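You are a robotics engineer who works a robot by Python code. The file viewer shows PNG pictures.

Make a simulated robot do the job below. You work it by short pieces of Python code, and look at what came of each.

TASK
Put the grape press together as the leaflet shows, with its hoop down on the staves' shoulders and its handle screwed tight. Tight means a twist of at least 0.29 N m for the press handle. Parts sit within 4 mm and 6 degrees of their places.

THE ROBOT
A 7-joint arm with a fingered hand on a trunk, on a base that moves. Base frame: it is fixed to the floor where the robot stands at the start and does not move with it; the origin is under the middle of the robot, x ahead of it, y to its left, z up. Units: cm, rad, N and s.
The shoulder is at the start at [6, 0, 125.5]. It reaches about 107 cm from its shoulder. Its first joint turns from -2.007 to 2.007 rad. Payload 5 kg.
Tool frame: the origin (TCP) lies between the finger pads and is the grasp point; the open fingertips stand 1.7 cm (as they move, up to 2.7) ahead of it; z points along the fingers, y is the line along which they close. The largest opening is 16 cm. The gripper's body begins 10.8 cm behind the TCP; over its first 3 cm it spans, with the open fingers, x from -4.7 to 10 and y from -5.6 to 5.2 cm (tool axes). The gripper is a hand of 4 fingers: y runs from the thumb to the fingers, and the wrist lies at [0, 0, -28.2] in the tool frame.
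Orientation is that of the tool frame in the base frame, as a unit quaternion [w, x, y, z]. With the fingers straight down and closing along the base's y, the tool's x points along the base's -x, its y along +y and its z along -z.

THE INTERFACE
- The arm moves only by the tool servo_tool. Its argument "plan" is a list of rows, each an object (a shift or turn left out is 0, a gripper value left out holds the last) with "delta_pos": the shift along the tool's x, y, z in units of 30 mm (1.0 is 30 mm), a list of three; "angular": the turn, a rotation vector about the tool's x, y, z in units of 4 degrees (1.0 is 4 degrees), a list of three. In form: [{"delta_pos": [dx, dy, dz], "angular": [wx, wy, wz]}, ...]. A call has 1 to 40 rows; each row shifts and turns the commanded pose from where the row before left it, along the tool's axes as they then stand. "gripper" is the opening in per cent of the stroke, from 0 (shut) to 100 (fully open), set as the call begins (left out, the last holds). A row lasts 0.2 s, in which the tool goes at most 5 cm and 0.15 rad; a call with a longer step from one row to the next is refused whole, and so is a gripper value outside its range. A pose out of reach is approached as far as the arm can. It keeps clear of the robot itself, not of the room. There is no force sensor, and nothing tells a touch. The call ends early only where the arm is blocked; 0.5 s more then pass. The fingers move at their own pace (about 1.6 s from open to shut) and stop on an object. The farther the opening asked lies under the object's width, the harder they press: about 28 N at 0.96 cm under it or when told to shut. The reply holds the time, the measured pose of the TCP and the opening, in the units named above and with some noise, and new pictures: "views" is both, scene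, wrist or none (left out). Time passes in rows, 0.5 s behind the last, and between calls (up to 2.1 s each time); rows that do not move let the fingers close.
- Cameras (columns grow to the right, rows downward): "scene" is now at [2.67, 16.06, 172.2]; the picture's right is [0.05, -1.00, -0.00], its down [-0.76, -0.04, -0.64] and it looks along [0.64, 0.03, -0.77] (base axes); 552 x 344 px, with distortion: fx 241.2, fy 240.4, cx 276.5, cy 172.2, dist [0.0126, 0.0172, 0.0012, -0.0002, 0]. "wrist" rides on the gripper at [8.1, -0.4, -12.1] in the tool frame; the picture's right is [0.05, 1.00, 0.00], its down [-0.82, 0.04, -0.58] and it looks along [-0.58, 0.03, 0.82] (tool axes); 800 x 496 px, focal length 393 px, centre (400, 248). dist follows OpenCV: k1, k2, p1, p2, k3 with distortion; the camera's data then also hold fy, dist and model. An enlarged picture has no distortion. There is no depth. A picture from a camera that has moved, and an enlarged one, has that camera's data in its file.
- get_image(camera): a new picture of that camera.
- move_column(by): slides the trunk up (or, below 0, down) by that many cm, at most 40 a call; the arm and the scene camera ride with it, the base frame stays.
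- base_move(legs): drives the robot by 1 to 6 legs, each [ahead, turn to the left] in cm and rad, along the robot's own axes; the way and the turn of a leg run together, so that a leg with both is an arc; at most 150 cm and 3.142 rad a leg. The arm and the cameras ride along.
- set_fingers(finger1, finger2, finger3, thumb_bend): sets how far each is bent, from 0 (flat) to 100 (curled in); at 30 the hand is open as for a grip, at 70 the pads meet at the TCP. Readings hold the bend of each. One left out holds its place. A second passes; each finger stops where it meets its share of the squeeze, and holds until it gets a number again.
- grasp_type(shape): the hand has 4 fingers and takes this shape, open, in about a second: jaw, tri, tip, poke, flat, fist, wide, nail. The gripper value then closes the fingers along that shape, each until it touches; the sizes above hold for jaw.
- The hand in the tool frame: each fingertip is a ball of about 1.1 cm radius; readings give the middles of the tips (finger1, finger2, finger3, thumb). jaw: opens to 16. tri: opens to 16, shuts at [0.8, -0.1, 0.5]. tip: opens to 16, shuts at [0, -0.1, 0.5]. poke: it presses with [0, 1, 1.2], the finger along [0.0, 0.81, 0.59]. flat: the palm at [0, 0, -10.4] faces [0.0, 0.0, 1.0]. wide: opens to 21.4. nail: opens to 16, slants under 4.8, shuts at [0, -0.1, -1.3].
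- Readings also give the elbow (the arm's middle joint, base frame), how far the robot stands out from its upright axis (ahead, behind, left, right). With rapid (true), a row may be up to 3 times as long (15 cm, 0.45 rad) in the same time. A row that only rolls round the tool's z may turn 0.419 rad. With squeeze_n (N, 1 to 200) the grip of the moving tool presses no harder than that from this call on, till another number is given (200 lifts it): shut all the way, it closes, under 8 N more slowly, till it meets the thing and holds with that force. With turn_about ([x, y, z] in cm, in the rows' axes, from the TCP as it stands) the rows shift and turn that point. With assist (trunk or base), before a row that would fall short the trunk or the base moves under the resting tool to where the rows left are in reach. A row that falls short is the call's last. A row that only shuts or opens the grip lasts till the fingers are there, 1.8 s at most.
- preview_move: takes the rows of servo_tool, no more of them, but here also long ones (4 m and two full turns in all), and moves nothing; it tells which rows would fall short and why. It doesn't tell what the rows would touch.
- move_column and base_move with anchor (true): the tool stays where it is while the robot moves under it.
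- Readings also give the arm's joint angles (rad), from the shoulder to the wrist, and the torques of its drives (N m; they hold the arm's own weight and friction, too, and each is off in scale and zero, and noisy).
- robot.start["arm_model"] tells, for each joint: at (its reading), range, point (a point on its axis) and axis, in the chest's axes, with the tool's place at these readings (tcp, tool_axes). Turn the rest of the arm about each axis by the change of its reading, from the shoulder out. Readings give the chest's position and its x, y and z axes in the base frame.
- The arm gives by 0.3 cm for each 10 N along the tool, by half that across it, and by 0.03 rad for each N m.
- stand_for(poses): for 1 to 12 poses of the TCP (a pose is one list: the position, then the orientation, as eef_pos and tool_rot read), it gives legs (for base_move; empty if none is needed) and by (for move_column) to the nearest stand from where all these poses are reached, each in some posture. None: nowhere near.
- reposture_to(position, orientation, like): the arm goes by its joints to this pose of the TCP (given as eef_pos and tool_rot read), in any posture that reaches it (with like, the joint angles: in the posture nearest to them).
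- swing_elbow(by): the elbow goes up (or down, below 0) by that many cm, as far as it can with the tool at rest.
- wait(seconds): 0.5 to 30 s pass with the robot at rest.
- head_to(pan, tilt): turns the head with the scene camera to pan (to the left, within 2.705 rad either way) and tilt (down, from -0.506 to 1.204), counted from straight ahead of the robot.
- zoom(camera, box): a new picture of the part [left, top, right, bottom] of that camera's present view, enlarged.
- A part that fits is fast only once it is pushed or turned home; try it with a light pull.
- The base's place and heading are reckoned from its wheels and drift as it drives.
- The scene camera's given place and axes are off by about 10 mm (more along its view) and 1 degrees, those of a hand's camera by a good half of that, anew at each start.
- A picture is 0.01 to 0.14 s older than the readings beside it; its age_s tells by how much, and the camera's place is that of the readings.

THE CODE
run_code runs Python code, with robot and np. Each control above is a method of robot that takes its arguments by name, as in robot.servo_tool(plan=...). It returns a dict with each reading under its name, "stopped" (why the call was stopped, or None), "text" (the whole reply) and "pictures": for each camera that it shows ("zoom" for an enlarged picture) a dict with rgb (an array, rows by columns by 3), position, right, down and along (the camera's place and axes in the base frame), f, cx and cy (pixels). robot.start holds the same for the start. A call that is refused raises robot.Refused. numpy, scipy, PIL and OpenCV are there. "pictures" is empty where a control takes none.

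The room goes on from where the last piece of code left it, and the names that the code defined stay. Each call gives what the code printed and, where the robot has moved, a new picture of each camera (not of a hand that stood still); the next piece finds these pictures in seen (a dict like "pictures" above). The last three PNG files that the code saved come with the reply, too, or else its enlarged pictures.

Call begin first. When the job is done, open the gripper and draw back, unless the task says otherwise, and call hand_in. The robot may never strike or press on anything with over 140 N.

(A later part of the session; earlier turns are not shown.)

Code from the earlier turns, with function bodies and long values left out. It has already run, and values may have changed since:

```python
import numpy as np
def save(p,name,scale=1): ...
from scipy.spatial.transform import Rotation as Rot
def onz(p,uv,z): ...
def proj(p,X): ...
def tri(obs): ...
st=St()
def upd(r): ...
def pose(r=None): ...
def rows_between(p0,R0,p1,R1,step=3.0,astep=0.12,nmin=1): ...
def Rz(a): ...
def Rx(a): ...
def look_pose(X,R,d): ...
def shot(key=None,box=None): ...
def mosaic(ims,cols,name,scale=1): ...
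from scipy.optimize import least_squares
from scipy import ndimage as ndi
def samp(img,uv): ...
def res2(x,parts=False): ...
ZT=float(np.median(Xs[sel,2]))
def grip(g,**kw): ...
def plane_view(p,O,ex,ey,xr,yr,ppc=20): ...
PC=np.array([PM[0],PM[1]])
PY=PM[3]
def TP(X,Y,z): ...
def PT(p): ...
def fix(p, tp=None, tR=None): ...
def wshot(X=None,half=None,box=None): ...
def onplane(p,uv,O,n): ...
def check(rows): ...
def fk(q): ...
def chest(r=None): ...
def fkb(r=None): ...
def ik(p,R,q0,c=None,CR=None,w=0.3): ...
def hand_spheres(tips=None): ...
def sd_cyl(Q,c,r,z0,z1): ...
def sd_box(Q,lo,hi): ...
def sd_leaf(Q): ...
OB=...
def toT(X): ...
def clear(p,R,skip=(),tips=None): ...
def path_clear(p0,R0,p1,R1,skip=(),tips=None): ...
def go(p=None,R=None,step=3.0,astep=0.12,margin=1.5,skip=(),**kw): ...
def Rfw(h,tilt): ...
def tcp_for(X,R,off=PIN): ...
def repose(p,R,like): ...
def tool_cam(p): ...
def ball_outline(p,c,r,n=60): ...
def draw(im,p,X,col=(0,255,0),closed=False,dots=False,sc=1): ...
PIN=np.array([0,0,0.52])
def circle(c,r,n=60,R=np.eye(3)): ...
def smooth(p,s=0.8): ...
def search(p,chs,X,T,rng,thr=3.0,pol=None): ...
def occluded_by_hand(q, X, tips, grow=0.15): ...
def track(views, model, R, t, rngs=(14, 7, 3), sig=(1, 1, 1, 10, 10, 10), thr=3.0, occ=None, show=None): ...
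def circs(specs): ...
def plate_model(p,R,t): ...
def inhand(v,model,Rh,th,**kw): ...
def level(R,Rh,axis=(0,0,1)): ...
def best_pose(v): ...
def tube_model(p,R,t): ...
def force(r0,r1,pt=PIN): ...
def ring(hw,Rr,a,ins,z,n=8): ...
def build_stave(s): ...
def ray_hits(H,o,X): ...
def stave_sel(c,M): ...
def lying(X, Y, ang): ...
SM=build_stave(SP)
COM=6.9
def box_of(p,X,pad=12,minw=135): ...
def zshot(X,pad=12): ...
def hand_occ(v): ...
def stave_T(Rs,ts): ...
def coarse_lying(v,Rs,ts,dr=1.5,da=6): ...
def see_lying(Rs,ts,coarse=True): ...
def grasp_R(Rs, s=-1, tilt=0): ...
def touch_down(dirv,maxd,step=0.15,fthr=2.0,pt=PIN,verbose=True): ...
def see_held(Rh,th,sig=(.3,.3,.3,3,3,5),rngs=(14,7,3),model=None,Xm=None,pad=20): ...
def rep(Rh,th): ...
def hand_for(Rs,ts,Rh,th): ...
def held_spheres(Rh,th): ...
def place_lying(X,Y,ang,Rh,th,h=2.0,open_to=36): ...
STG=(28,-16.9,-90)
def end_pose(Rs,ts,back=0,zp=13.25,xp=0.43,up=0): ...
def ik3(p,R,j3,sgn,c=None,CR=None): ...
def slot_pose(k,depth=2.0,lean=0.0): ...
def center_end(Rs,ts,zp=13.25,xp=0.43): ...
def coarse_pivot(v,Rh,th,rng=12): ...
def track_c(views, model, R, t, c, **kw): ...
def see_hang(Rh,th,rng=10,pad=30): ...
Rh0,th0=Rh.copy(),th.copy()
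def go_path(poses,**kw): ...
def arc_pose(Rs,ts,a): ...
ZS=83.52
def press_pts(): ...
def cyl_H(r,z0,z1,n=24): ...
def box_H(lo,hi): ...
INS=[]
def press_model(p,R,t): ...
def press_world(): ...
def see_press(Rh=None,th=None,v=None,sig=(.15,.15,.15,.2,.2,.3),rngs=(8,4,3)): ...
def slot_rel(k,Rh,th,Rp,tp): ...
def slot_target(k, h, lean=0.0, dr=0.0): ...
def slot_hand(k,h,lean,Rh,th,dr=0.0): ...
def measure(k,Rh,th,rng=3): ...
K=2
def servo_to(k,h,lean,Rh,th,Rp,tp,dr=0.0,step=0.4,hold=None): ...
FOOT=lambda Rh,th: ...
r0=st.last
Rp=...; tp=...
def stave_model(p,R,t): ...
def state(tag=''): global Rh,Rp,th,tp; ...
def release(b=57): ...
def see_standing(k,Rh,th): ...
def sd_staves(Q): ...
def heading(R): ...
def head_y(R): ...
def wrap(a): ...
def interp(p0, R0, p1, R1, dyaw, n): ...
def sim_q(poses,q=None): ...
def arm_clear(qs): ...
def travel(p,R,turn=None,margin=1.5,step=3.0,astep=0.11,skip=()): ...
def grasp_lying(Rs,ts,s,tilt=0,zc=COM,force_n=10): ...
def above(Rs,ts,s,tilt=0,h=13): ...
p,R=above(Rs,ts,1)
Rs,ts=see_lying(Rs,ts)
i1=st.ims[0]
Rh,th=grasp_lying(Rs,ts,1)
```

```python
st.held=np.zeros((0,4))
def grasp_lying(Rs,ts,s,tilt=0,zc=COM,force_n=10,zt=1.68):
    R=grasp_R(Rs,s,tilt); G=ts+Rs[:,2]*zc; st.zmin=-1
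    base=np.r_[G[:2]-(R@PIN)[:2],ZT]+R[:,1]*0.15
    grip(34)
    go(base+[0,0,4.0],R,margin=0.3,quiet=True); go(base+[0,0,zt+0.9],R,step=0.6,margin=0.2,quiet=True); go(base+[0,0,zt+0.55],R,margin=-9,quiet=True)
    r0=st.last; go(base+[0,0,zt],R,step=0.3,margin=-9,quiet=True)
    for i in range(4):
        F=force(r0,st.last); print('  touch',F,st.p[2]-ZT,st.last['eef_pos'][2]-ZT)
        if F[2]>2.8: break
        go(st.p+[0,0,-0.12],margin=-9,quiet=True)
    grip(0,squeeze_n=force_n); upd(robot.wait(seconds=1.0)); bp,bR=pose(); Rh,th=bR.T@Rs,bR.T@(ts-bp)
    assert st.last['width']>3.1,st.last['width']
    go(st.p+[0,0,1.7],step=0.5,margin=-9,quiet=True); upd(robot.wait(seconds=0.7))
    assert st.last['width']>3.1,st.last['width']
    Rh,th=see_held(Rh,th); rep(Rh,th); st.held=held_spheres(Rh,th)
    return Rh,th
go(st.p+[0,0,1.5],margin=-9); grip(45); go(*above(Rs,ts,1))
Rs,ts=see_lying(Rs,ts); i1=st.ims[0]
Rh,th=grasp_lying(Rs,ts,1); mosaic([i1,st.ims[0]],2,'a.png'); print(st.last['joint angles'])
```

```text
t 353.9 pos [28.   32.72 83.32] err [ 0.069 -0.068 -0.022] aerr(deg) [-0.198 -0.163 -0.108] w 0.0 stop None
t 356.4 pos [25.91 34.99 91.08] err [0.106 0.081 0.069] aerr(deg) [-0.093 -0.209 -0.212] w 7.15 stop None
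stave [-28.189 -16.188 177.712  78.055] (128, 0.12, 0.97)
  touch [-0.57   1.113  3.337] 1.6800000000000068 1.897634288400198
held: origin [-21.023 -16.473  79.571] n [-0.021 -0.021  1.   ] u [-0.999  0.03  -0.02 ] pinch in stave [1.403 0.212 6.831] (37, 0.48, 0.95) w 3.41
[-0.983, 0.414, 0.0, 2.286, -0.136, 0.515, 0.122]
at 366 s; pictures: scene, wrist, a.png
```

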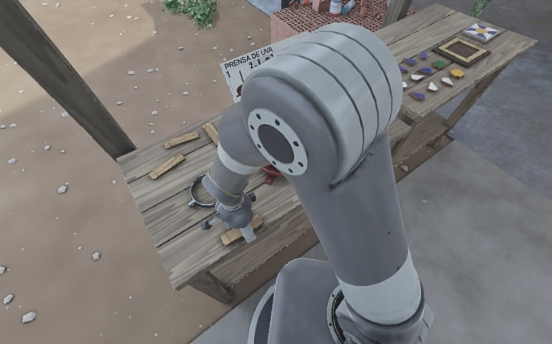

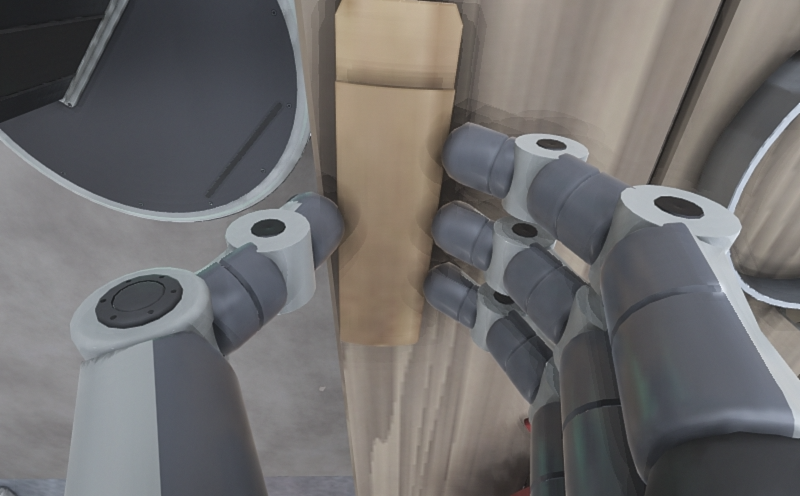

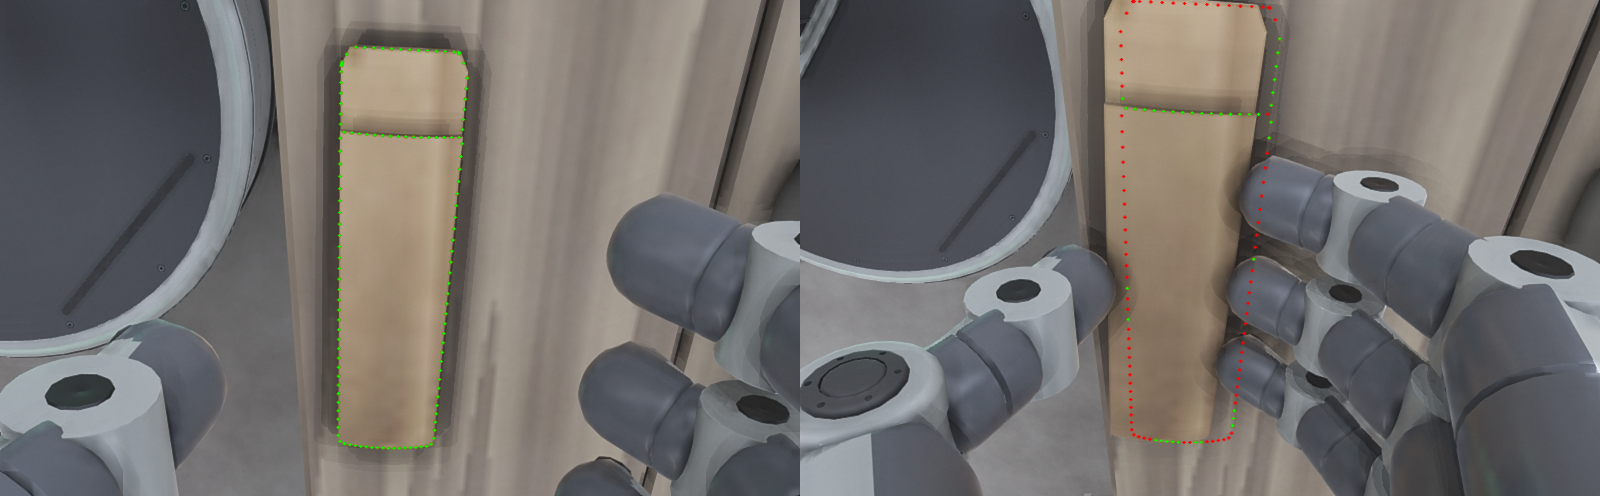

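```python
def refit_jaw(Rh,th):
    tips=np.array(st.last['fingertips']); act=tips[:3][tips[:3,1]<5]; yc=(act[:,1].mean()-0.95+tips[3,1]+1.1)/2
    c=th+Rh[:,2]*COM; th=th+[0,yc-c[1],0]
    if len(act)==3:
        Rn=Rz(np.degrees(np.arctan2(tips[0,1]-tips[2,1],6))-wrap(2*np.degrees(np.arctan2(Rh[1,2],Rh[0,2])))/2)@Rh; c=th+Rh[:,2]*COM; Rh,th=Rn,c-Rn[:,2]*COM
    q=tool_cam(shot()[0]); v=wshot(box=box_of(q,SM['X']@Rh.T+th,20)); st.v=v; q=tool_cam(v['raw'])
    return track_c([q],stave_model,Rh,th,[1,0,COM],sig=(.15,.3,.2,2,1,3),rngs=(12,7,4,3),occ=lambda p,X:occluded_by_hand(p,X,tips))
Rh,th=refit_jaw(Rh,th); rep(Rh,th); i1=st.ims[0]; st.held=held_spheres(Rh,th); print(st.last['fingertips'])
def carry(X,Y,ang,Rh,th,via=(),h=9):
    Rs,ts=lying(X,Y,ang); p,R=hand_for(Rs,ts,Rh,th)
    go(np.r_[st.p[:2],ZT+1.9+h],step=2,quiet=True,margin=0.5)
    for (x,y,a) in via:
        p1,R1=hand_for(*lying(x,y,a),Rh,th); travel(p1+[0,0,h],R1,step=2.5,astep=0.09)
    travel(p+[0,0,h],R,step=2.5,astep=0.09)
    assert st.last['width']>3.1
    return p,R
def set_down(X,Y,ang,Rh,th):
    Rh,th=refit_jaw(Rh,th); rep(Rh,th)
    Rs,ts=lying(X,Y,ang); p,R=hand_for(Rs,ts,Rh,th)
    go(p+[0,0,1.2],R,step=1.5,margin=0.1,quiet=True); go(p+[0,0,0.5],R,margin=-9,quiet=True); r0=st.last
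    go(p+[0,0,-0.05],R,step=0.3,margin=-9,quiet=True)
    for i in range(5):
        F=force(r0,st.last); print('  set',F,st.p[2]-p[2])
        if F[2]>1.8: break
        go(st.p+[0,0,-0.12],margin=-9,quiet=True)
    grip(36); st.held=np.zeros((0,4))
    go(st.p+[0,0,4],step=1.0,margin=-9,quiet=True)
    return Rs,ts
carry(*STG,Rh,th,via=[(0,-17,180)])
Rs,ts=set_down(*STG,Rh,th); mosaic([i1,st.ims[0]],2,'a.png')
```

```text
held: origin [-21.12  -17.322  79.588] n [-0.008  0.001  1.   ] u [-0.998  0.065 -0.008] pinch in stave [1.304 0.795 6.809] (91, 0.2, 0.95) w 3.41
[[3.01, 2.07, 0.62], [-0.06, 1.94, 0.55], [-2.98, 1.88, 0.56], [-0.01, -3.7, 0.37]]
t 369.9 pos [47.65 12.25 88.76] err [ 0.116 -0.19  -0.006] aerr(deg) [ 0.097 -0.083  0.068] w 3.41 stop None
  turn 4 clear (4.53, 'tray', 'tip2') (15.0, 'spindle') q [-0.407, 0.318, -0.136, 2.149, -0.133, 0.796, -0.789]
t 373.9 pos [66.03 -7.07 88.82] err [0.058 0.062 0.054] aerr(deg) [-0.021 -0.335 -0.086] w 3.41 stop None
  turn 90 clear (4.61, 'tray', 'tip1') (15.0, 'spindle') q [0.209, 0.656, 0.129, 1.569, -0.394, 1.075, -2.702]
held: origin [27.968 -9.696 87.044] n [-0.018  0.006  1.   ] u [ 0.004 -1.     0.006] pinch in stave [1.304 0.789 6.809] (92, 0.22, 0.91) w 3.41
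  set [-0.52  -0.174  2.24 ] -0.04999999999999716
at 380 s; pictures: scene, wrist, a.png
```

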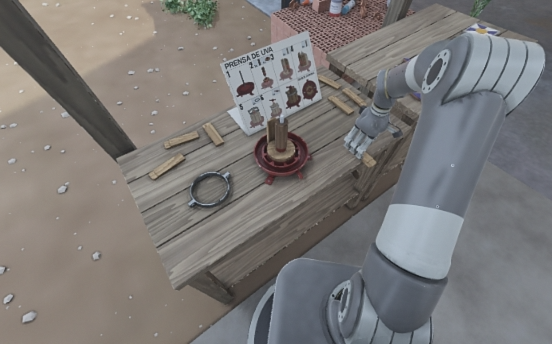

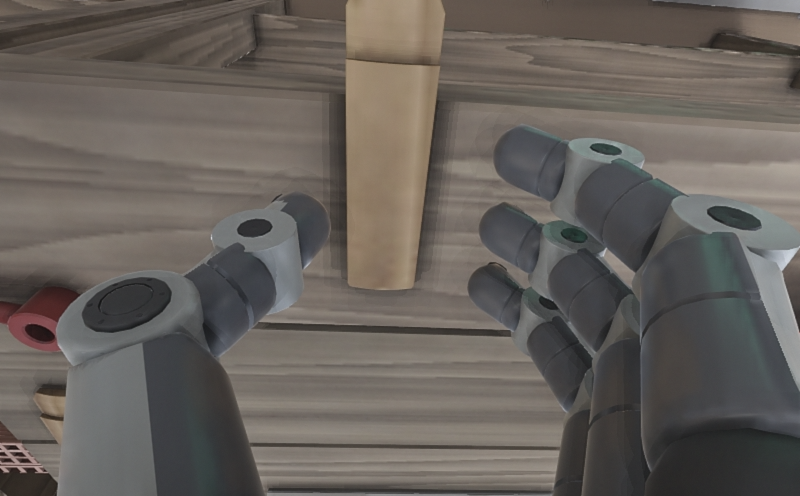

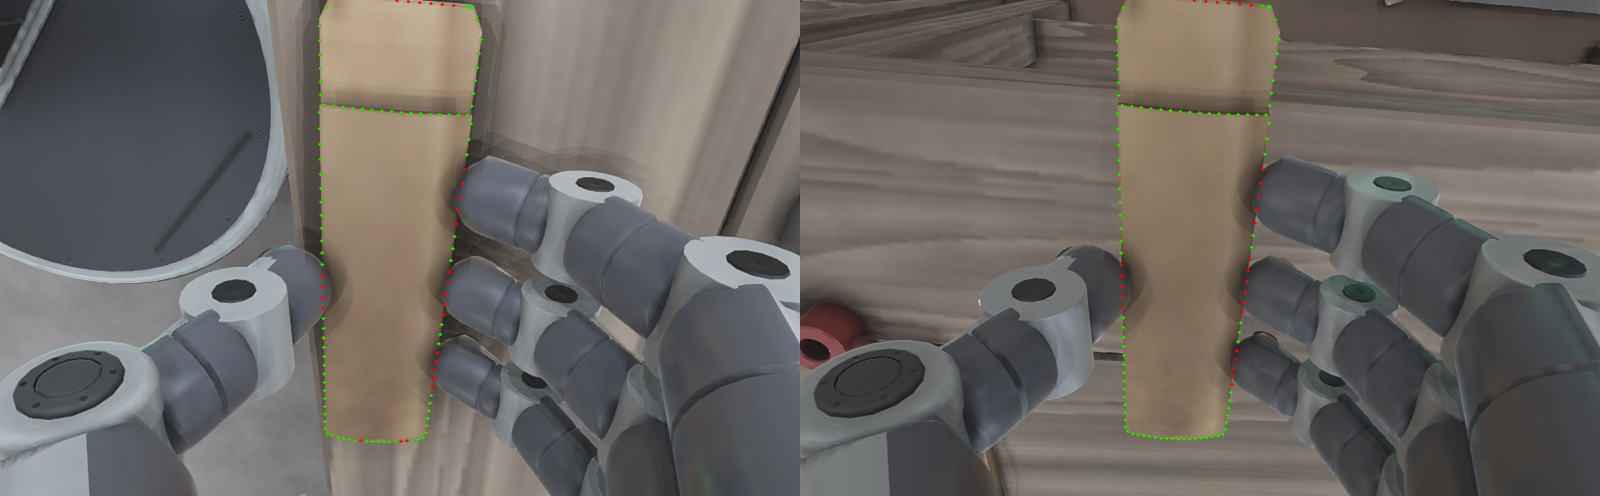

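```python
def pick_end(Rs,ts,zp=13.35):
    global Rh0,th0
    go(st.p+[0,0,8],quiet=True)
    upd(robot.grasp_type(shape='tip')); grip(38); st.zmin=-1
    travel(TP(STG[0],-24,98),Rfw(PY,10))
    travel(TP(STG[0],-31,96),Rfw(PY,55))
    go(*end_pose(Rs,ts,6,up=3),quiet=True); print('  q',st.last['joint angles'])
    Rs,ts=see_lying(Rs,ts,True); assert st.fitq[0]>90 and st.fitq[2]>0.75
    go(*end_pose(Rs,ts,3),quiet=True)
    Rs,ts=see_lying(Rs,ts,False); assert st.fitq[0]>90 and st.fitq[2]>0.75
    Rh,th=center_end(Rs,ts,zp); Rh0,th0=Rh.copy(),th.copy()
    grip(0,squeeze_n=20); upd(robot.wait(seconds=1.5)); print('  w',st.last['width'],st.last['fingertips']); assert st.last['width']>3.2
    upd(robot.set_fingers(finger1=2,finger3=2))
    Rs,ts=st.R@Rh,st.p+st.R@th
    go_path([arc_pose(Rs,ts,a) for a in np.arange(3,46,3)]); upd(robot.wait(seconds=0.5))
    Rh,th=see_hang(Rh0,th0,5); rep(Rh,th); assert st.fitq[0]>70 and st.fitq[2]>0.7
    go_path([arc_pose(Rs,ts,a) for a in np.arange(48,90,3)])
    go(st.p+[0,0,3],arc_pose(Rs,ts,90)[1],step=1.0,quiet=True); upd(robot.wait(seconds=0.5))
    Rh,th=see_hang(Rh,th,4); rep(Rh,th); st.held=held_spheres(Rh,th)
    return Rh,th
Rh,th=pick_end(Rs,ts); save(st.ims[0],'a.png')
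```

```text
t 391.0 pos [ 61.33 -12.82  98.04] err [0.133 0.045 0.04 ] aerr(deg) [ 0.046 -0.001 -0.126] w 6.07 stop None
  turn -181 clear (12.1, 'table', 'tip1') (29.8, 'spindle') q [-0.136, 0.459, -0.562, 1.728, 0.159, 1.169, -0.148]
t 393.0 pos [ 56.29 -17.8   96.25] err [ 0.12  -0.064  0.25 ] aerr(deg) [ 0.036 -0.053  0.175] w 6.07 stop None
  turn 0 clear (18.47, 'table', 'tip1') (41.1, 'spindle') q [0.506, 0.506, -0.328, 2.032, 0.887, 1.429, -1.302]
  q [0.878, 1.161, 0.016, 1.801, 0.911, 1.822, -1.967]
stave [ 28.036 -16.837 -89.95   78.037] (126, 0.14, 0.92)
stave [ 28.004 -16.779 -89.954  78.081] (119, 0.08, 0.97)
t 397.1 pos [ 61.63 -12.44  78.72] err [0.083 0.1   0.172] aerr(deg) [ 0.007 -0.324  0.072] w 6.07 stop None
pinch in stave [ 0.611 -0.061 13.786] (88, 0.37, 0.88)
pinch in stave [ 0.411 -0.053 12.898] (125, 0.3, 0.92)
pinch in stave [ 0.408  0.009 13.342] (124, 0.25, 0.94)
  w 3.3 [[3.04, 9.6, 0.44], [0.0, 2.61, 0.59], [-2.93, 10.05, 0.36], [0.03, -3.07, 0.4]]
t 407.8 pos [64.57 -9.54 88.1 ] err [ 0.002 -0.071  0.083] aerr(deg) [-0.145 -0.105 -0.29 ] w 14.12 stop None
held: origin [27.962 -9.965 77.972] n [0.006 0.715 0.699] u [-0.007 -0.699  0.715] pinch in stave [ 0.392 -0.13  13.227] (112, 0.08, 0.88) w 14.12
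t 411.5 pos [71.11 -3.14 91.98] err [0.015 0.022 0.129] aerr(deg) [-0.176 -0.14  -0.127] w 14.11 stop None
held: origin [ 27.725 -10.702  81.372] n [ 0.013  1.    -0.01 ] u [0.007 0.01  1.   ] pinch in stave [ 0.381 -0.131 13.215] (107, 0.3, 0.91) w 14.11
at 413 s; pictures: scene, wrist, a.png
```

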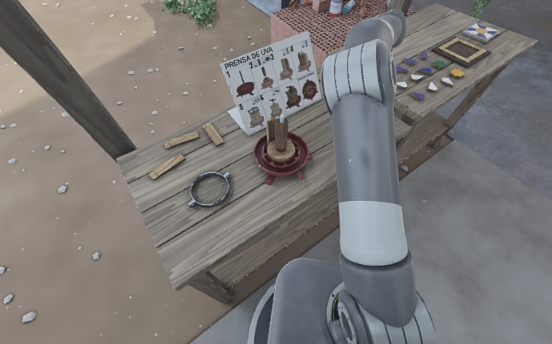

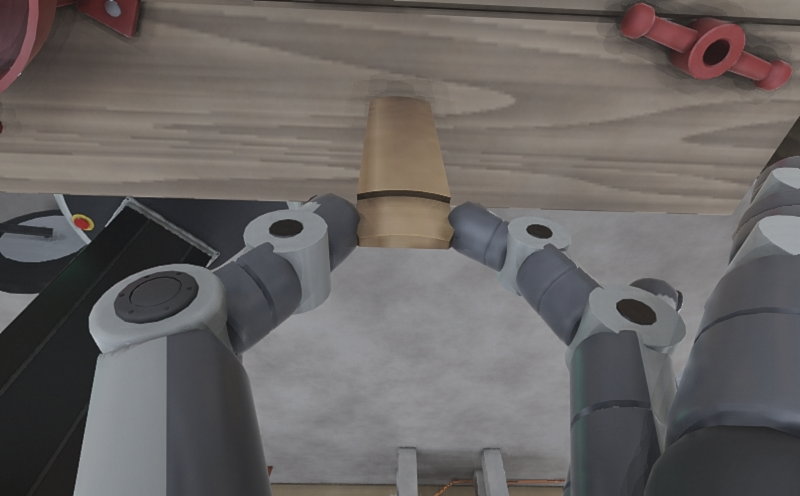

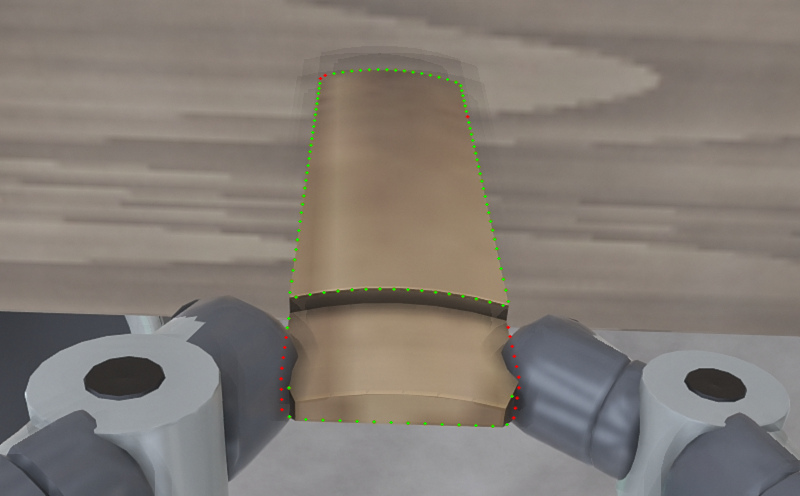

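```python
def center_end(Rs,ts,zp=13.25,xp=0.43):
    go(*end_pose(Rs,ts,1.2,zp,xp),step=1.0,margin=0.3,quiet=True); Rs,ts=see_lying(Rs,ts,False)
    go(*end_pose(Rs,ts,0,zp,xp),step=1.0,margin=0.3,quiet=True); Rh=None
    for it in range(4):
        upd(robot.wait(seconds=0.5))
        if Rh is None: bp,bR=best_pose(wshot()); Rh,th=bR.T@Rs,bR.T@(ts-bp)
        Rh,th=see_held(Rh,th,sig=(.15,.3,.3,1,.2,.2),rngs=(16,10,5,3)); pin=Rh.T@(PIN-th); print('  pinch in stave',pin,st.fitq)
        d=np.array([xp,0,zp])-pin
        if abs(d).max()<0.065 and st.fitq[0]>105: break
        if it<3: go(st.p+st.R@Rh@d,quiet=True,margin=-9); th=th-Rh@d
    assert abs(d).max()<0.13 and st.fitq[0]>105
    return Rh,th
def approach(k,lean=0.0):
    global Rh,th,Rp,tp,K
    K=k; st.zmin=-1
    p,R=slot_hand(k,20.5,0,Rh,th,2.5); go(np.r_[st.p[:2],p[2]],step=3,quiet=True); travel(p,R,step=2.5,astep=0.09)
    upd(robot.wait(seconds=0.5)); Rh,th=see_hang(Rh,th,3); assert st.fitq[0]>70 and st.fitq[2]>0.7,st.fitq
    go(*slot_hand(k,3,lean,Rh,th,2.5),margin=0.5,quiet=True)
    go(*slot_hand(k,1.0,lean,Rh,th,0.4),step=1.0,margin=0.1,quiet=True)
    Rh,th,Rp,tp,pos,rv=measure(k,Rh,th); assert abs(pos-[0.4,0,1]).max()<0.45 and st.fitq[2]>0.85
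    servo_to(k,0.25,lean,Rh,th,Rp,tp,dr=0.01); Rh,th,Rp,tp,pos,rv=measure(k,Rh,th,1)
    for it in range(3):
        if abs(pos[:2]-[0.01,0]).max()<0.06: break
        go(st.p+st.R@Rp@Rz(45*k)@np.array([0.01-pos[0],-pos[1],0])*0.7,quiet=True,margin=-9); Rh,th,Rp,tp,pos,rv=measure(k,Rh,th,0)
    return pos,rv
def lower(depth,pos):
    global r0
    r0=upd(robot.wait(seconds=0.5)); h=pos[2]
    while h>-depth+0.06:
        d=min(0.45,h+depth); go(st.p+[0,0,-d],step=0.3,quiet=True,margin=-9); st.zmin=-(h-d)+0.5
        pos,rv,F=state('  in'); h=pos[2]
        if F[2]>2.0: break
    return pos,rv,F
pos,rv=approach(0); i1=st.two[1]
pos,rv,F=lower(1.9,pos); mosaic([i1,st.ims[0]],2,'a.png')
```

```text
t 419.3 pos [ 64.76  17.74 117.96] err [ 0.057 -0.08   0.205] aerr(deg) [-0.23   0.335  0.066] w 14.11 stop None
  turn -89 clear (7.6, 'spindle', 'held') (36.1, 'spindle') q [-0.845, 0.813, -1.3, 1.004, -0.017, 2.306, 1.388]
  foot rel slot [0.437 0.074 1.149] ang [ 0.127 -0.244  0.034] (106, 0.3, 0.82) (225, 0.21, 0.97)
  foot rel slot [ 0.098 -0.002  0.294] ang [ 0.163 -0.139  0.145] (102, 0.23, 0.78) (220, 0.22, 0.97)
  foot rel slot [0.009 0.081 0.267] ang [ 0.172 -0.185  0.127] (105, 0.27, 0.81) (227, 0.24, 0.97)
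  foot rel slot [ 0.032 -0.04   0.336] ang [ 0.195 -0.13   0.134] (105, 0.3, 0.8) (223, 0.22, 0.97)
  in [ 0.019  0.033 -0.14 ] [ 0.177 -0.243  0.075] F [-0.15  -0.036  0.762] pin [ 0.361 -0.127 13.206]
  in [ 0.041 -0.025 -0.558] [ 0.16  -0.508 -0.341] F [-0.089 -0.069  0.487] pin [ 0.371 -0.131 13.199]
  in [ 0.036 -0.022 -1.005] [ 0.143 -0.249 -0.033] F [-0.009 -0.073  0.382] pin [ 0.365 -0.127 13.202]
  in [ 0.045 -0.023 -1.45 ] [ 0.159 -0.508  0.001] F [-0.018 -0.053  0.084] pin [ 0.364 -0.129 13.207]
  in [ 0.053 -0.001 -1.829] [ 0.328 -0.341  0.039] F [0.033 0.118 2.33 ] pin [ 0.373 -0.13  13.202]
at 433 s; pictures: scene, wrist, a.png
```

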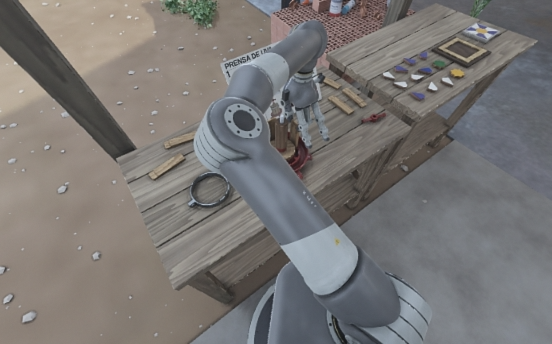

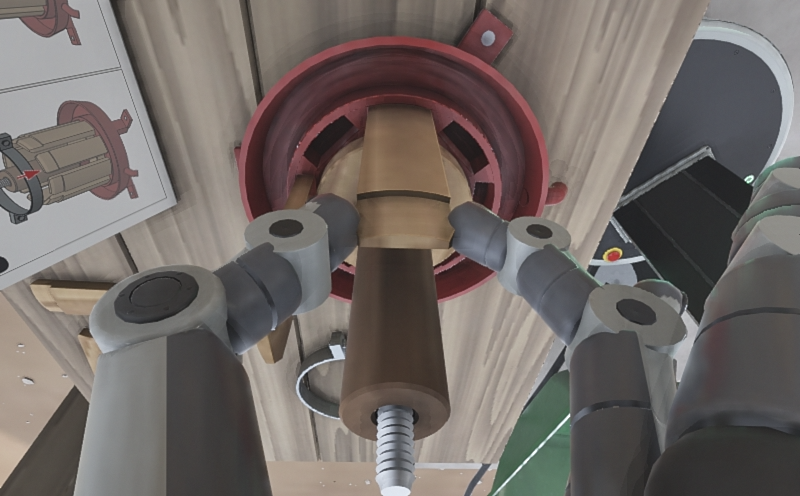

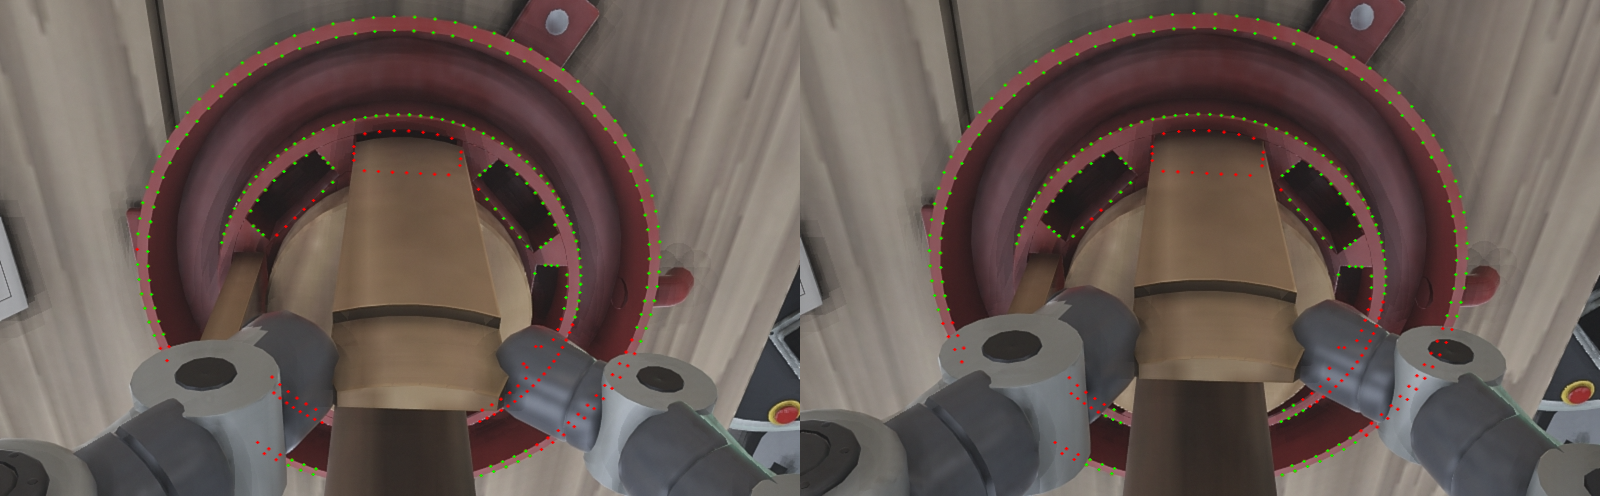

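```python
def finish(k):
    global Rh,th
    release(); Rh,th,pos,rv=see_standing(k,Rh,th); INS.append(k); i1=st.ims[0]
    go(st.p+[0,0,3],step=1,margin=-9,quiet=True); go(st.p+[0,0,11],quiet=True); return pos,rv
finish(0)
r=upd(robot.swing_elbow(by=20)); print(r['joint angles'],r['elbow'])
upd(robot.grasp_type(shape='jaw'))
travel(TP(18,-22,108),Rfw(20,0)); r=upd(robot.swing_elbow(by=20)); print(r['joint angles'],r['elbow'])
B1=wshot()
travel(TP(30,-32,95),Rfw(0,0)); B2=wshot()
save(B1,'a.png',1.5); save(B2,'b.png',1.5); print(st.last['text'])
```

```text
released [-0.02, 3.81, 0.61] [-0.07, -4.05, 0.43]
standing [ 0.053 -0.001 -1.882] [ 0.003 -0.27  -0.026] (94, 0.27, 0.84)
[-0.672, 0.545, -0.564, 1.29, -0.194, 1.712, 1.957] [25.32, 12.56, 140.9]
t 442.2 pos [ 55.63  -4.22 108.15] err [-0.045  0.072  0.15 ] aerr(deg) [ 0.285 -0.299 -0.19 ] w 15.97 stop None
  turn 66 clear (7.26, 'spindle', 'tip3') (29.5, 'spindle') q [-0.332, 0.222, -0.487, 1.733, -0.295, 1.431, 0.63]
[-0.333, 0.223, -0.487, 1.733, -0.297, 1.433, 0.635] [17.93, 1.94, 146.23]
t 444.6 pos [ 56.92 -19.81  95.24] err [0.077 0.058 0.24 ] aerr(deg) [ 0.115  0.115 -0.344] w 15.97 stop None
  turn -20 clear (16.42, 'table', 'tip3') (37.5, 'spindle') q [-0.058, 0.501, -0.555, 1.738, -0.01, 1.166, 0.646]
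t: 444.6
eef_pos: [56.92, -19.81, 95.24]
tool_rot: [-0.001, 1.0, -0.003, -0.001]
width: 15.97
shape: jaw
bend: [30.0, 30.0, 30.0, 30.0]
fingertips: [[2.99, 9.14, 0.63], [0.04, 8.93, 0.64], [-2.96, 8.99, 0.59], [0.04, -9.29, 0.37]]
joint angles: [-0.058, 0.501, -0.555, 1.738, -0.01, 1.166, 0.646]
joint torques: [1.01, -20.97, -4.02, -10.92, -0.08, 0.03, 0.21]
elbow: [27.38, -0.87, 141.96]
joints allow a turn about the tool's z of: [3.84, -4.014]
trunk travel left (down, up): [-70.4, 28.6]
robot x, y, heading: [0.17, 0.27, -0.004]
stands out: [67.5, 30.2, 34.5, 34.5]
chest position: [-0.07, 0.08, 109.57]
chest axes: [[1.0, 0.0, 0.0003], [0.0, 1.0, -0.0002], [-0.0003, 0.0002, 1.0]]
head pan, tilt: [0.152, 1.0]
at 445 s; pictures: scene, wrist, a.png, b.png
```

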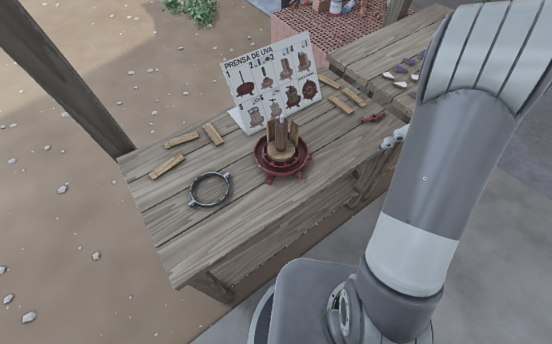

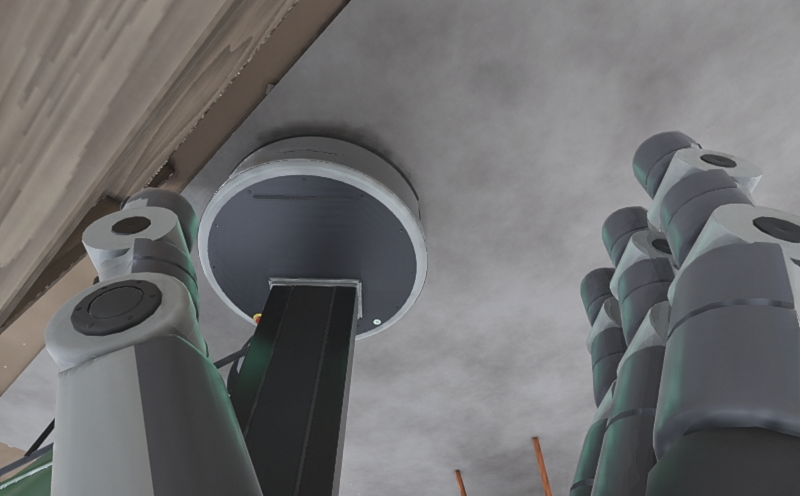

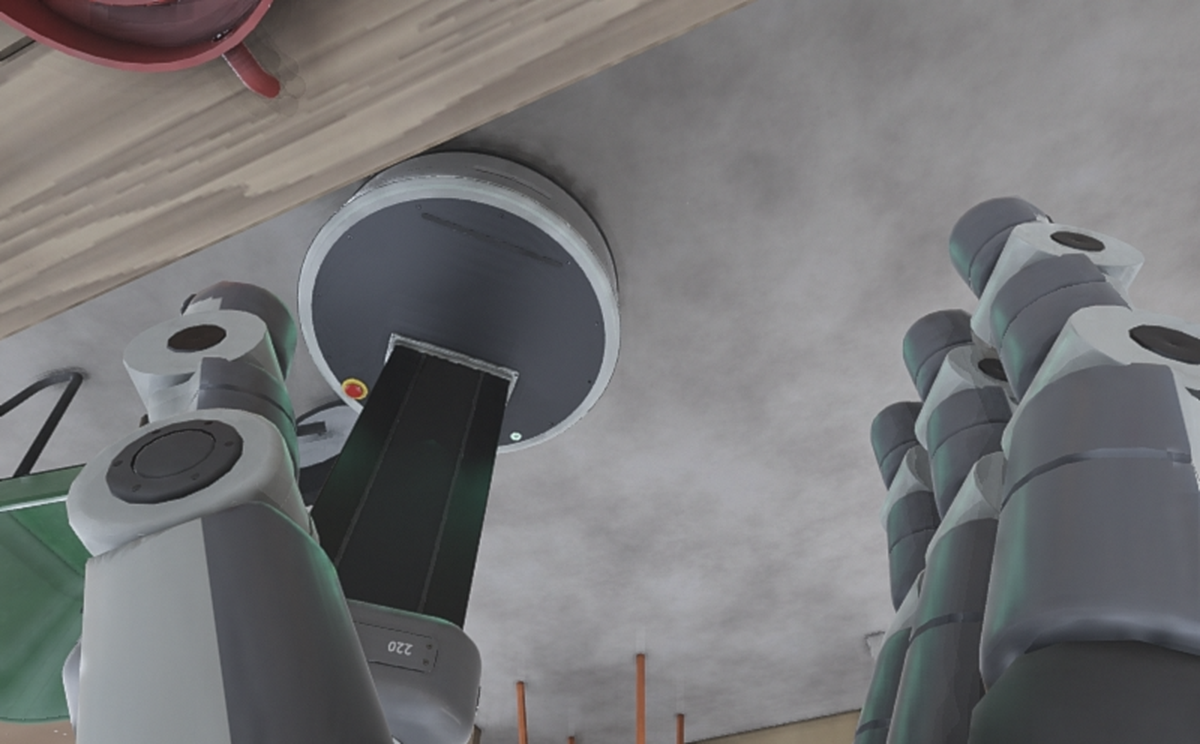

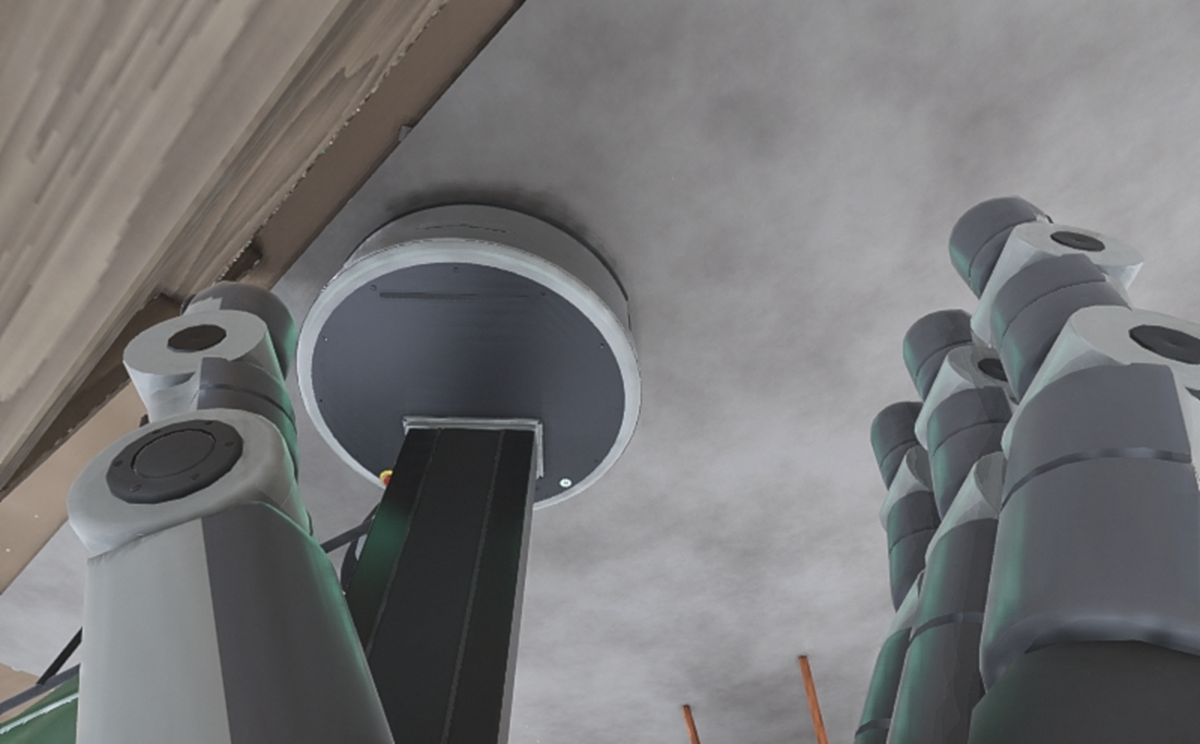

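```python
X,e=tri([(B1,np.array([516,436])/1.5),(B2,np.array([566,483])/1.5)]); print('lamp',X,e)
X2,e=tri([(B1,np.array([353,389])/1.5),(B2,np.array([389,479])/1.5)]); print('estop',X2,e)
zb=X[2]-1
for v,pts in ((B1,[(298,300),(619,340),(470,178),(540,445),(590,235),(340,210)]),(B2,[(298,375),(640,385),(460,238),(560,503),(590,280),(345,270)])):
    Q=np.array([onz(v,np.array(u)/1.5,zb)[:2] for u in pts]); s=least_squares(lambda x:np.hypot(*(Q-x[:2]).T)-x[2],[0,0,30]); print(s.x,s.fun)
print('floor front',onz(B2,np.array([470,205])/1.5,1.5),onz(B1,np.array([470,152])/1.5,1.5))
print('slab edge',PT(onz(B2,np.array([525,0])/1.5,0)),PT(onz(B2,np.array([280,280])/1.5,0)))
print('leg foot',PT(onz(B2,np.array([260,255])/1.5,0)))
for z in (10,15,20,25): print('shelf edge',z,PT(onz(B2,np.array([440,10])/1.5,z)),PT(onz(B2,np.array([230,255])/1.5,z)))
r=upd(robot.head_to(pan=2.0,tilt=1.15)); S=r['pictures']['scene']; save(S,'a.png',2); print(S['position'])
```

```text
lamp [-19.206 -16.612  25.76 ] [0.008185495427189065, 0.008185495427195976]
estop [-17.94   16.97   27.048] [0.21924516547693174, 0.21924516547693976]
[ 0.254 -0.212 30.117] [ 0.022 -0.878 -0.214  0.313  0.919 -0.162]
[ 0.412 -0.36  30.082] [-0.067 -0.804 -0.115  0.32   0.787 -0.121]
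floor front [27.104  1.997  1.5  ] [26.091  9.73   1.5  ]
slab edge [ 23.876 -22.74    0.   ] [-46.656 -22.984   0.   ]
leg foot [-44.706 -17.522   0.   ]
shelf edge 10 [ 15.156 -15.829  10.   ] [-41.174 -14.742  10.   ]
shelf edge 15 [ 16.178 -16.328  15.   ] [-37.267 -15.296  15.   ]
shelf edge 20 [ 17.2   -16.826  20.   ] [-33.36 -15.85  20.  ]
shelf edge 25 [ 18.221 -17.325  25.   ] [-29.453 -16.404  25.   ]
[ -8.72  21.63 154.04]
at 447 s; pictures: scene, wrist, a.png
```

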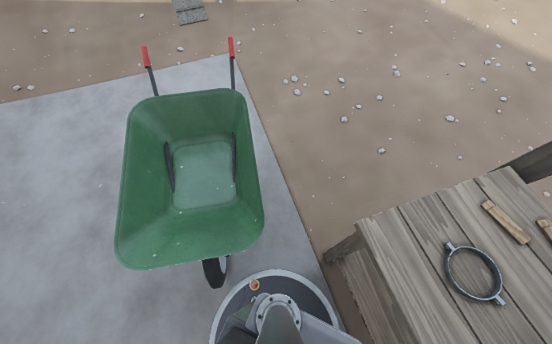

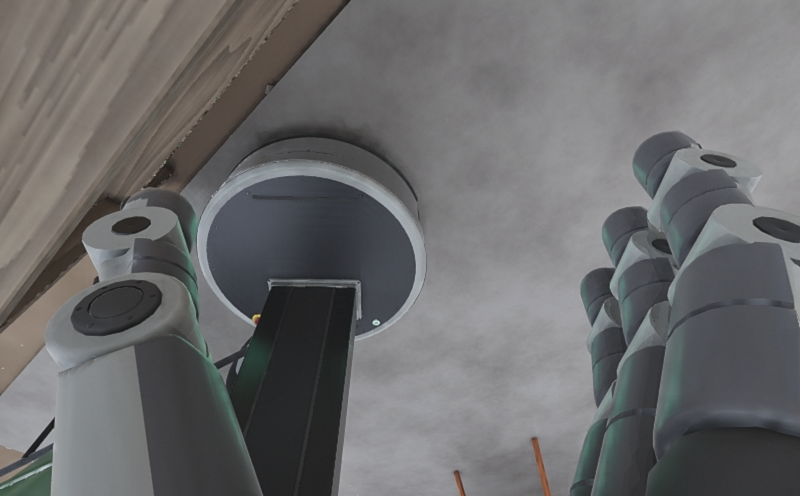

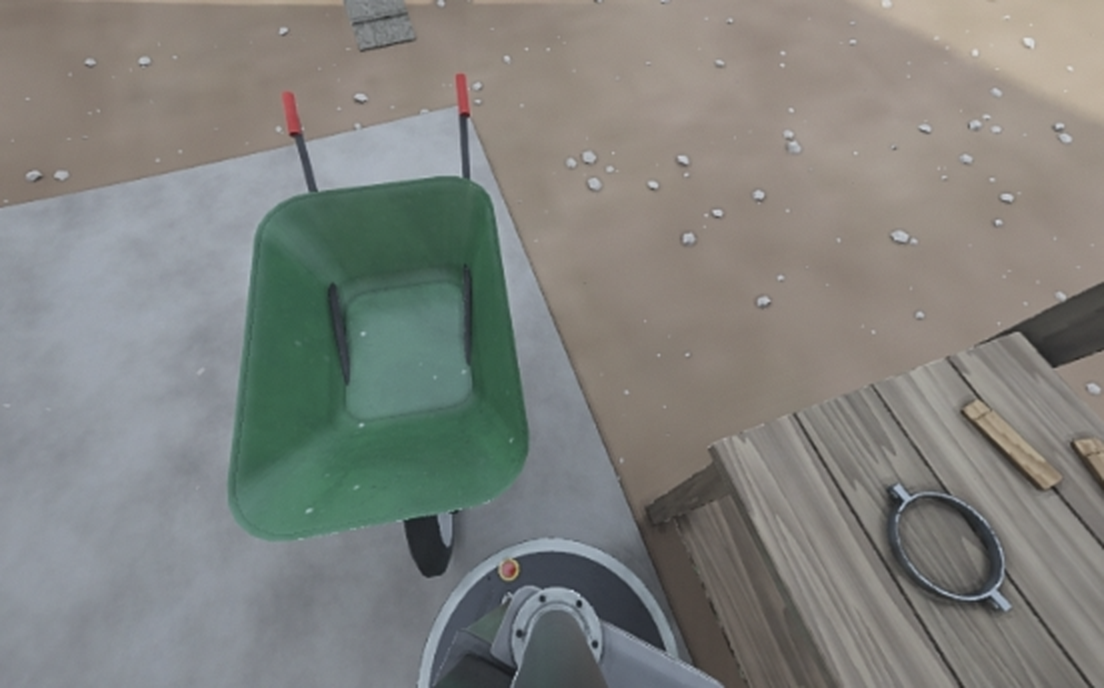

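```python
def drive(legs):
    r=upd(robot.base_move(legs=[[float(a),float(b)] for a,b in legs])); st.p,st.R=pose(r)
    x,y,h=r['robot x, y, heading']; print('robot T',PT([x,y,0])[:2],'heading',np.degrees(h),'stop',r['stopped'],'tool',PT(st.p)); 
    if r['stopped']: print(r['text'])
    return r
def register(dr=2.0):
    global PC,PY
    upd(robot.wait(seconds=0.5)); Rp,tp=press_world(); v=zshot(circle(tp,10.8),25); bp,bR=best_pose(v)
    chs=smooth(v,1.0); G=ndi.gaussian_filter(np.minimum(np.sqrt(sum(np.gradient(c)[0]**2+np.gradient(c)[1]**2 for c in chs)/3),8),1.5)
    X,T=press_model(v,Rp,tp); X=X[~hand_occ(v)(v,X@Rp.T+tp)]; best=(-1,)
    D=np.array([[dx,dy,0] for dx in np.arange(-dr,dr+.01,0.1) for dy in np.arange(-dr,dr+.01,0.1)])
    for a in np.arange(-4,4.1,1.0):
        Xw=X@(Rz(a)@Rp).T+tp; sc=np.nansum(samp(G,proj(v,(Xw[None]+D[:,None]).reshape(-1,3))).reshape(len(D),-1),1); i=sc.argmax()
        if sc[i]>best[0]: best=(sc[i],Rz(a)@Rp,tp+D[i])
    R2,t2=track([v],press_model,best[1],best[2],sig=(.3,.3,.06,.08,.08,2),rngs=(6,4,3),occ=hand_occ(v))
    y=np.degrees(np.arctan2(R2[1,0],R2[0,0]))+90; print('register shift',t2-tp,'yaw',y-PY,st.fitq,st.sd); assert st.fitq[2]>0.85
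    PC=t2[:2].copy(); PY=float(y)
upd(robot.head_to(pan=0.0,tilt=0.95))
travel([52,-2,116],Rfw(0,0))
r=drive([[0,np.radians(PY)],[7,0]])
h=np.degrees(r['robot x, y, heading'][2])
R=Rfw(h-20,25); travel(look_pose(np.r_[PC,ZS],R,42),R); register(); save(st.ims[0],'a.png')
```

```text
t 451.6 pos [ 52.02  -1.89 116.3 ] err [0.02 0.11 0.3 ] aerr(deg) [-0.115 -0.115 -0.229] w 15.97 stop None
  turn 0 clear (18.19, 'table', 'tip3') (40.1, 'staves') q [-0.436, 0.08, -0.508, 1.684, -0.463, 1.66, 0.998]
robot T [-23.87  -52.006] heading 44.23234178409955 stop None tool [-22.163   0.127 116.18 ]
t 457.2 pos [ 63.52  26.94 110.58] err [0.125 0.058 0.141] aerr(deg) [-0.039 -0.295  0.218] w 15.97 stop None
  turn -20 clear (7.61, 'spindle', 'tip2') (28.0, 'spindle') q [-0.155, 0.11, -0.684, 1.881, -0.03, 0.871, 1.061]
register shift [-0.155  0.649 -0.   ] yaw 0.5514524012874489 (315, 0.16, 0.99) [0.01  0.01  0.027 0.079 0.079 0.253]
at 458 s; pictures: scene, wrist, a.png
```

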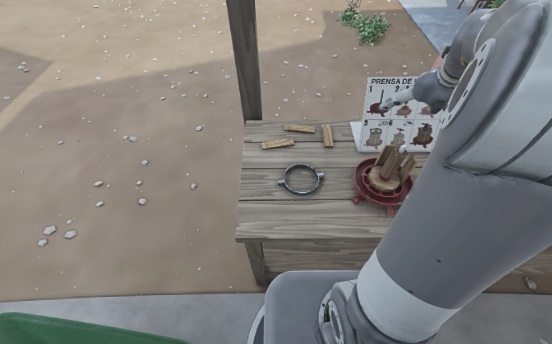

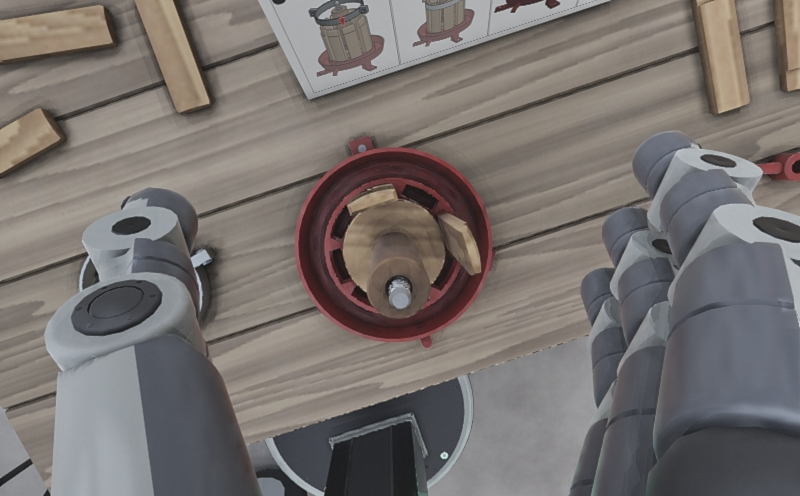

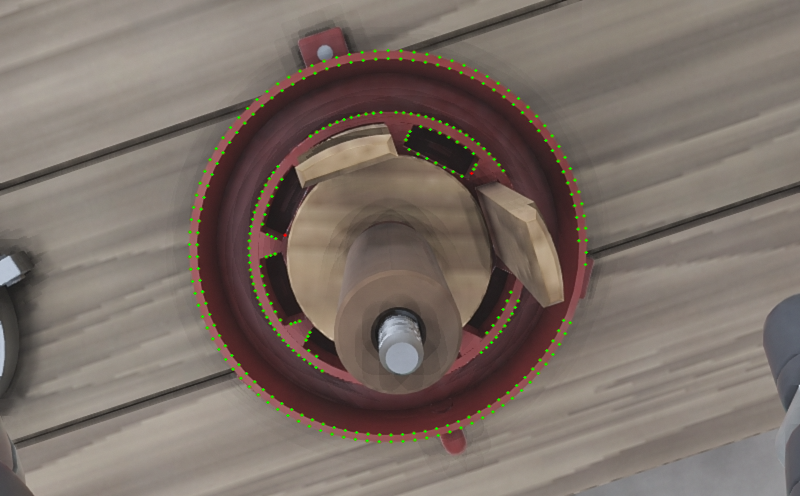

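```python
def fetch(X,Y,ang,s,zh=106,**kw):
    Rs,ts=lying(X,Y,ang); p,R=above(Rs,ts,s,h=12); st.zmin=-1
    if st.last['shape']!='jaw': upd(robot.grasp_type(shape='jaw'))
    grip(45)
    travel(np.r_[p[:2],max(zh,p[2])],R); go(p,R,quiet=True)
    Rs,ts=see_lying(Rs,ts); st.i1=st.ims[0]; assert st.fitq[0]>90 and st.fitq[2]>0.75
    return Rs,ts
_gl=grasp_lying
def grasp_lying(Rs,ts,s,tilt=0,zc=COM,force_n=10,zt=1.68):
    R=grasp_R(Rs,s,tilt); G=ts+Rs[:,2]*zc; st.zmin=-1
    base=np.r_[G[:2]-(R@PIN)[:2],ZT]+R[:,1]*0.15
    grip(34)
    go(base+[0,0,4.0],R,margin=0.3,quiet=True); go(base+[0,0,zt+0.9],R,step=0.6,margin=0.2,quiet=True); go(base+[0,0,zt+0.55],R,margin=-9,quiet=True)
    r0=st.last; go(base+[0,0,zt],R,step=0.3,margin=-9,quiet=True)
    for i in range(4):
        F=force(r0,st.last); print('  touch',F,st.p[2]-ZT,st.last['eef_pos'][2]-ZT)
        if F[2]>2.8: break
        go(st.p+[0,0,-0.12],margin=-9,quiet=True)
    grip(0,squeeze_n=force_n); upd(robot.wait(seconds=1.0)); bp,bR=pose(); Rh,th=bR.T@Rs,bR.T@(ts-bp)
    assert st.last['width']>3.1,st.last['width']
    go(st.p+[0,0,1.7],step=0.5,margin=-9,quiet=True); upd(robot.wait(seconds=0.7))
    assert st.last['width']>3.1,st.last['width']
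    Rh,th=refit_jaw(Rh,th); rep(Rh,th); st.held=held_spheres(Rh,th); assert st.fitq[0]>60 and st.fitq[2]>0.7
    return Rh,th
travel(TP(-22,5,110),Rfw(10,10))
Rs,ts=fetch(-38.3,23.8,188,-1,zh=98); print(st.last['joint angles'],st.last['elbow'])
Rh,th=grasp_lying(Rs,ts,-1); mosaic([st.i1,st.ims[0]],2,'a.png')
```

```text
t 459.8 pos [ 46.83  43.68 109.93] err [-0.062 -0.079 -0.07 ] aerr(deg) [-0.295 -0.165  0.111] w 15.97 stop None
  turn -14 clear (5.61, 'spindle', 'tip2') (28.5, 'spindle') q [-0.485, 0.14, -0.499, 1.792, -0.394, 1.274, 1.824]
t 464.6 pos [51.38 66.51 98.06] err [ 0.003 -0.1    0.06 ] aerr(deg) [-0.217  0.073 -0.095] w 7.17 stop None
  turn -47 clear (8.74, 'post', 'f3') (12.0, 'post') q [-0.41, 0.927, -0.55, 0.929, -0.066, 1.663, 2.466]
stave [ -38.678   23.205 -170.64    77.904] (122, 0.42, 0.9)
[-0.422, 0.983, -0.529, 1.04, 0.045, 1.45, 2.52] [23.6, 40.04, 128.14]
  touch [-0.21  -0.026  4.532] 1.6800000000000068 1.9476342884001951
held: origin [-31.381  24.291  79.466] n [ 0.007 -0.014  1.   ] u [-0.987 -0.161  0.005] pinch in stave [ 1.341 -0.094  6.998] (96, 0.34, 0.92) w 3.41
at 475 s; pictures: scene, wrist, a.png
```

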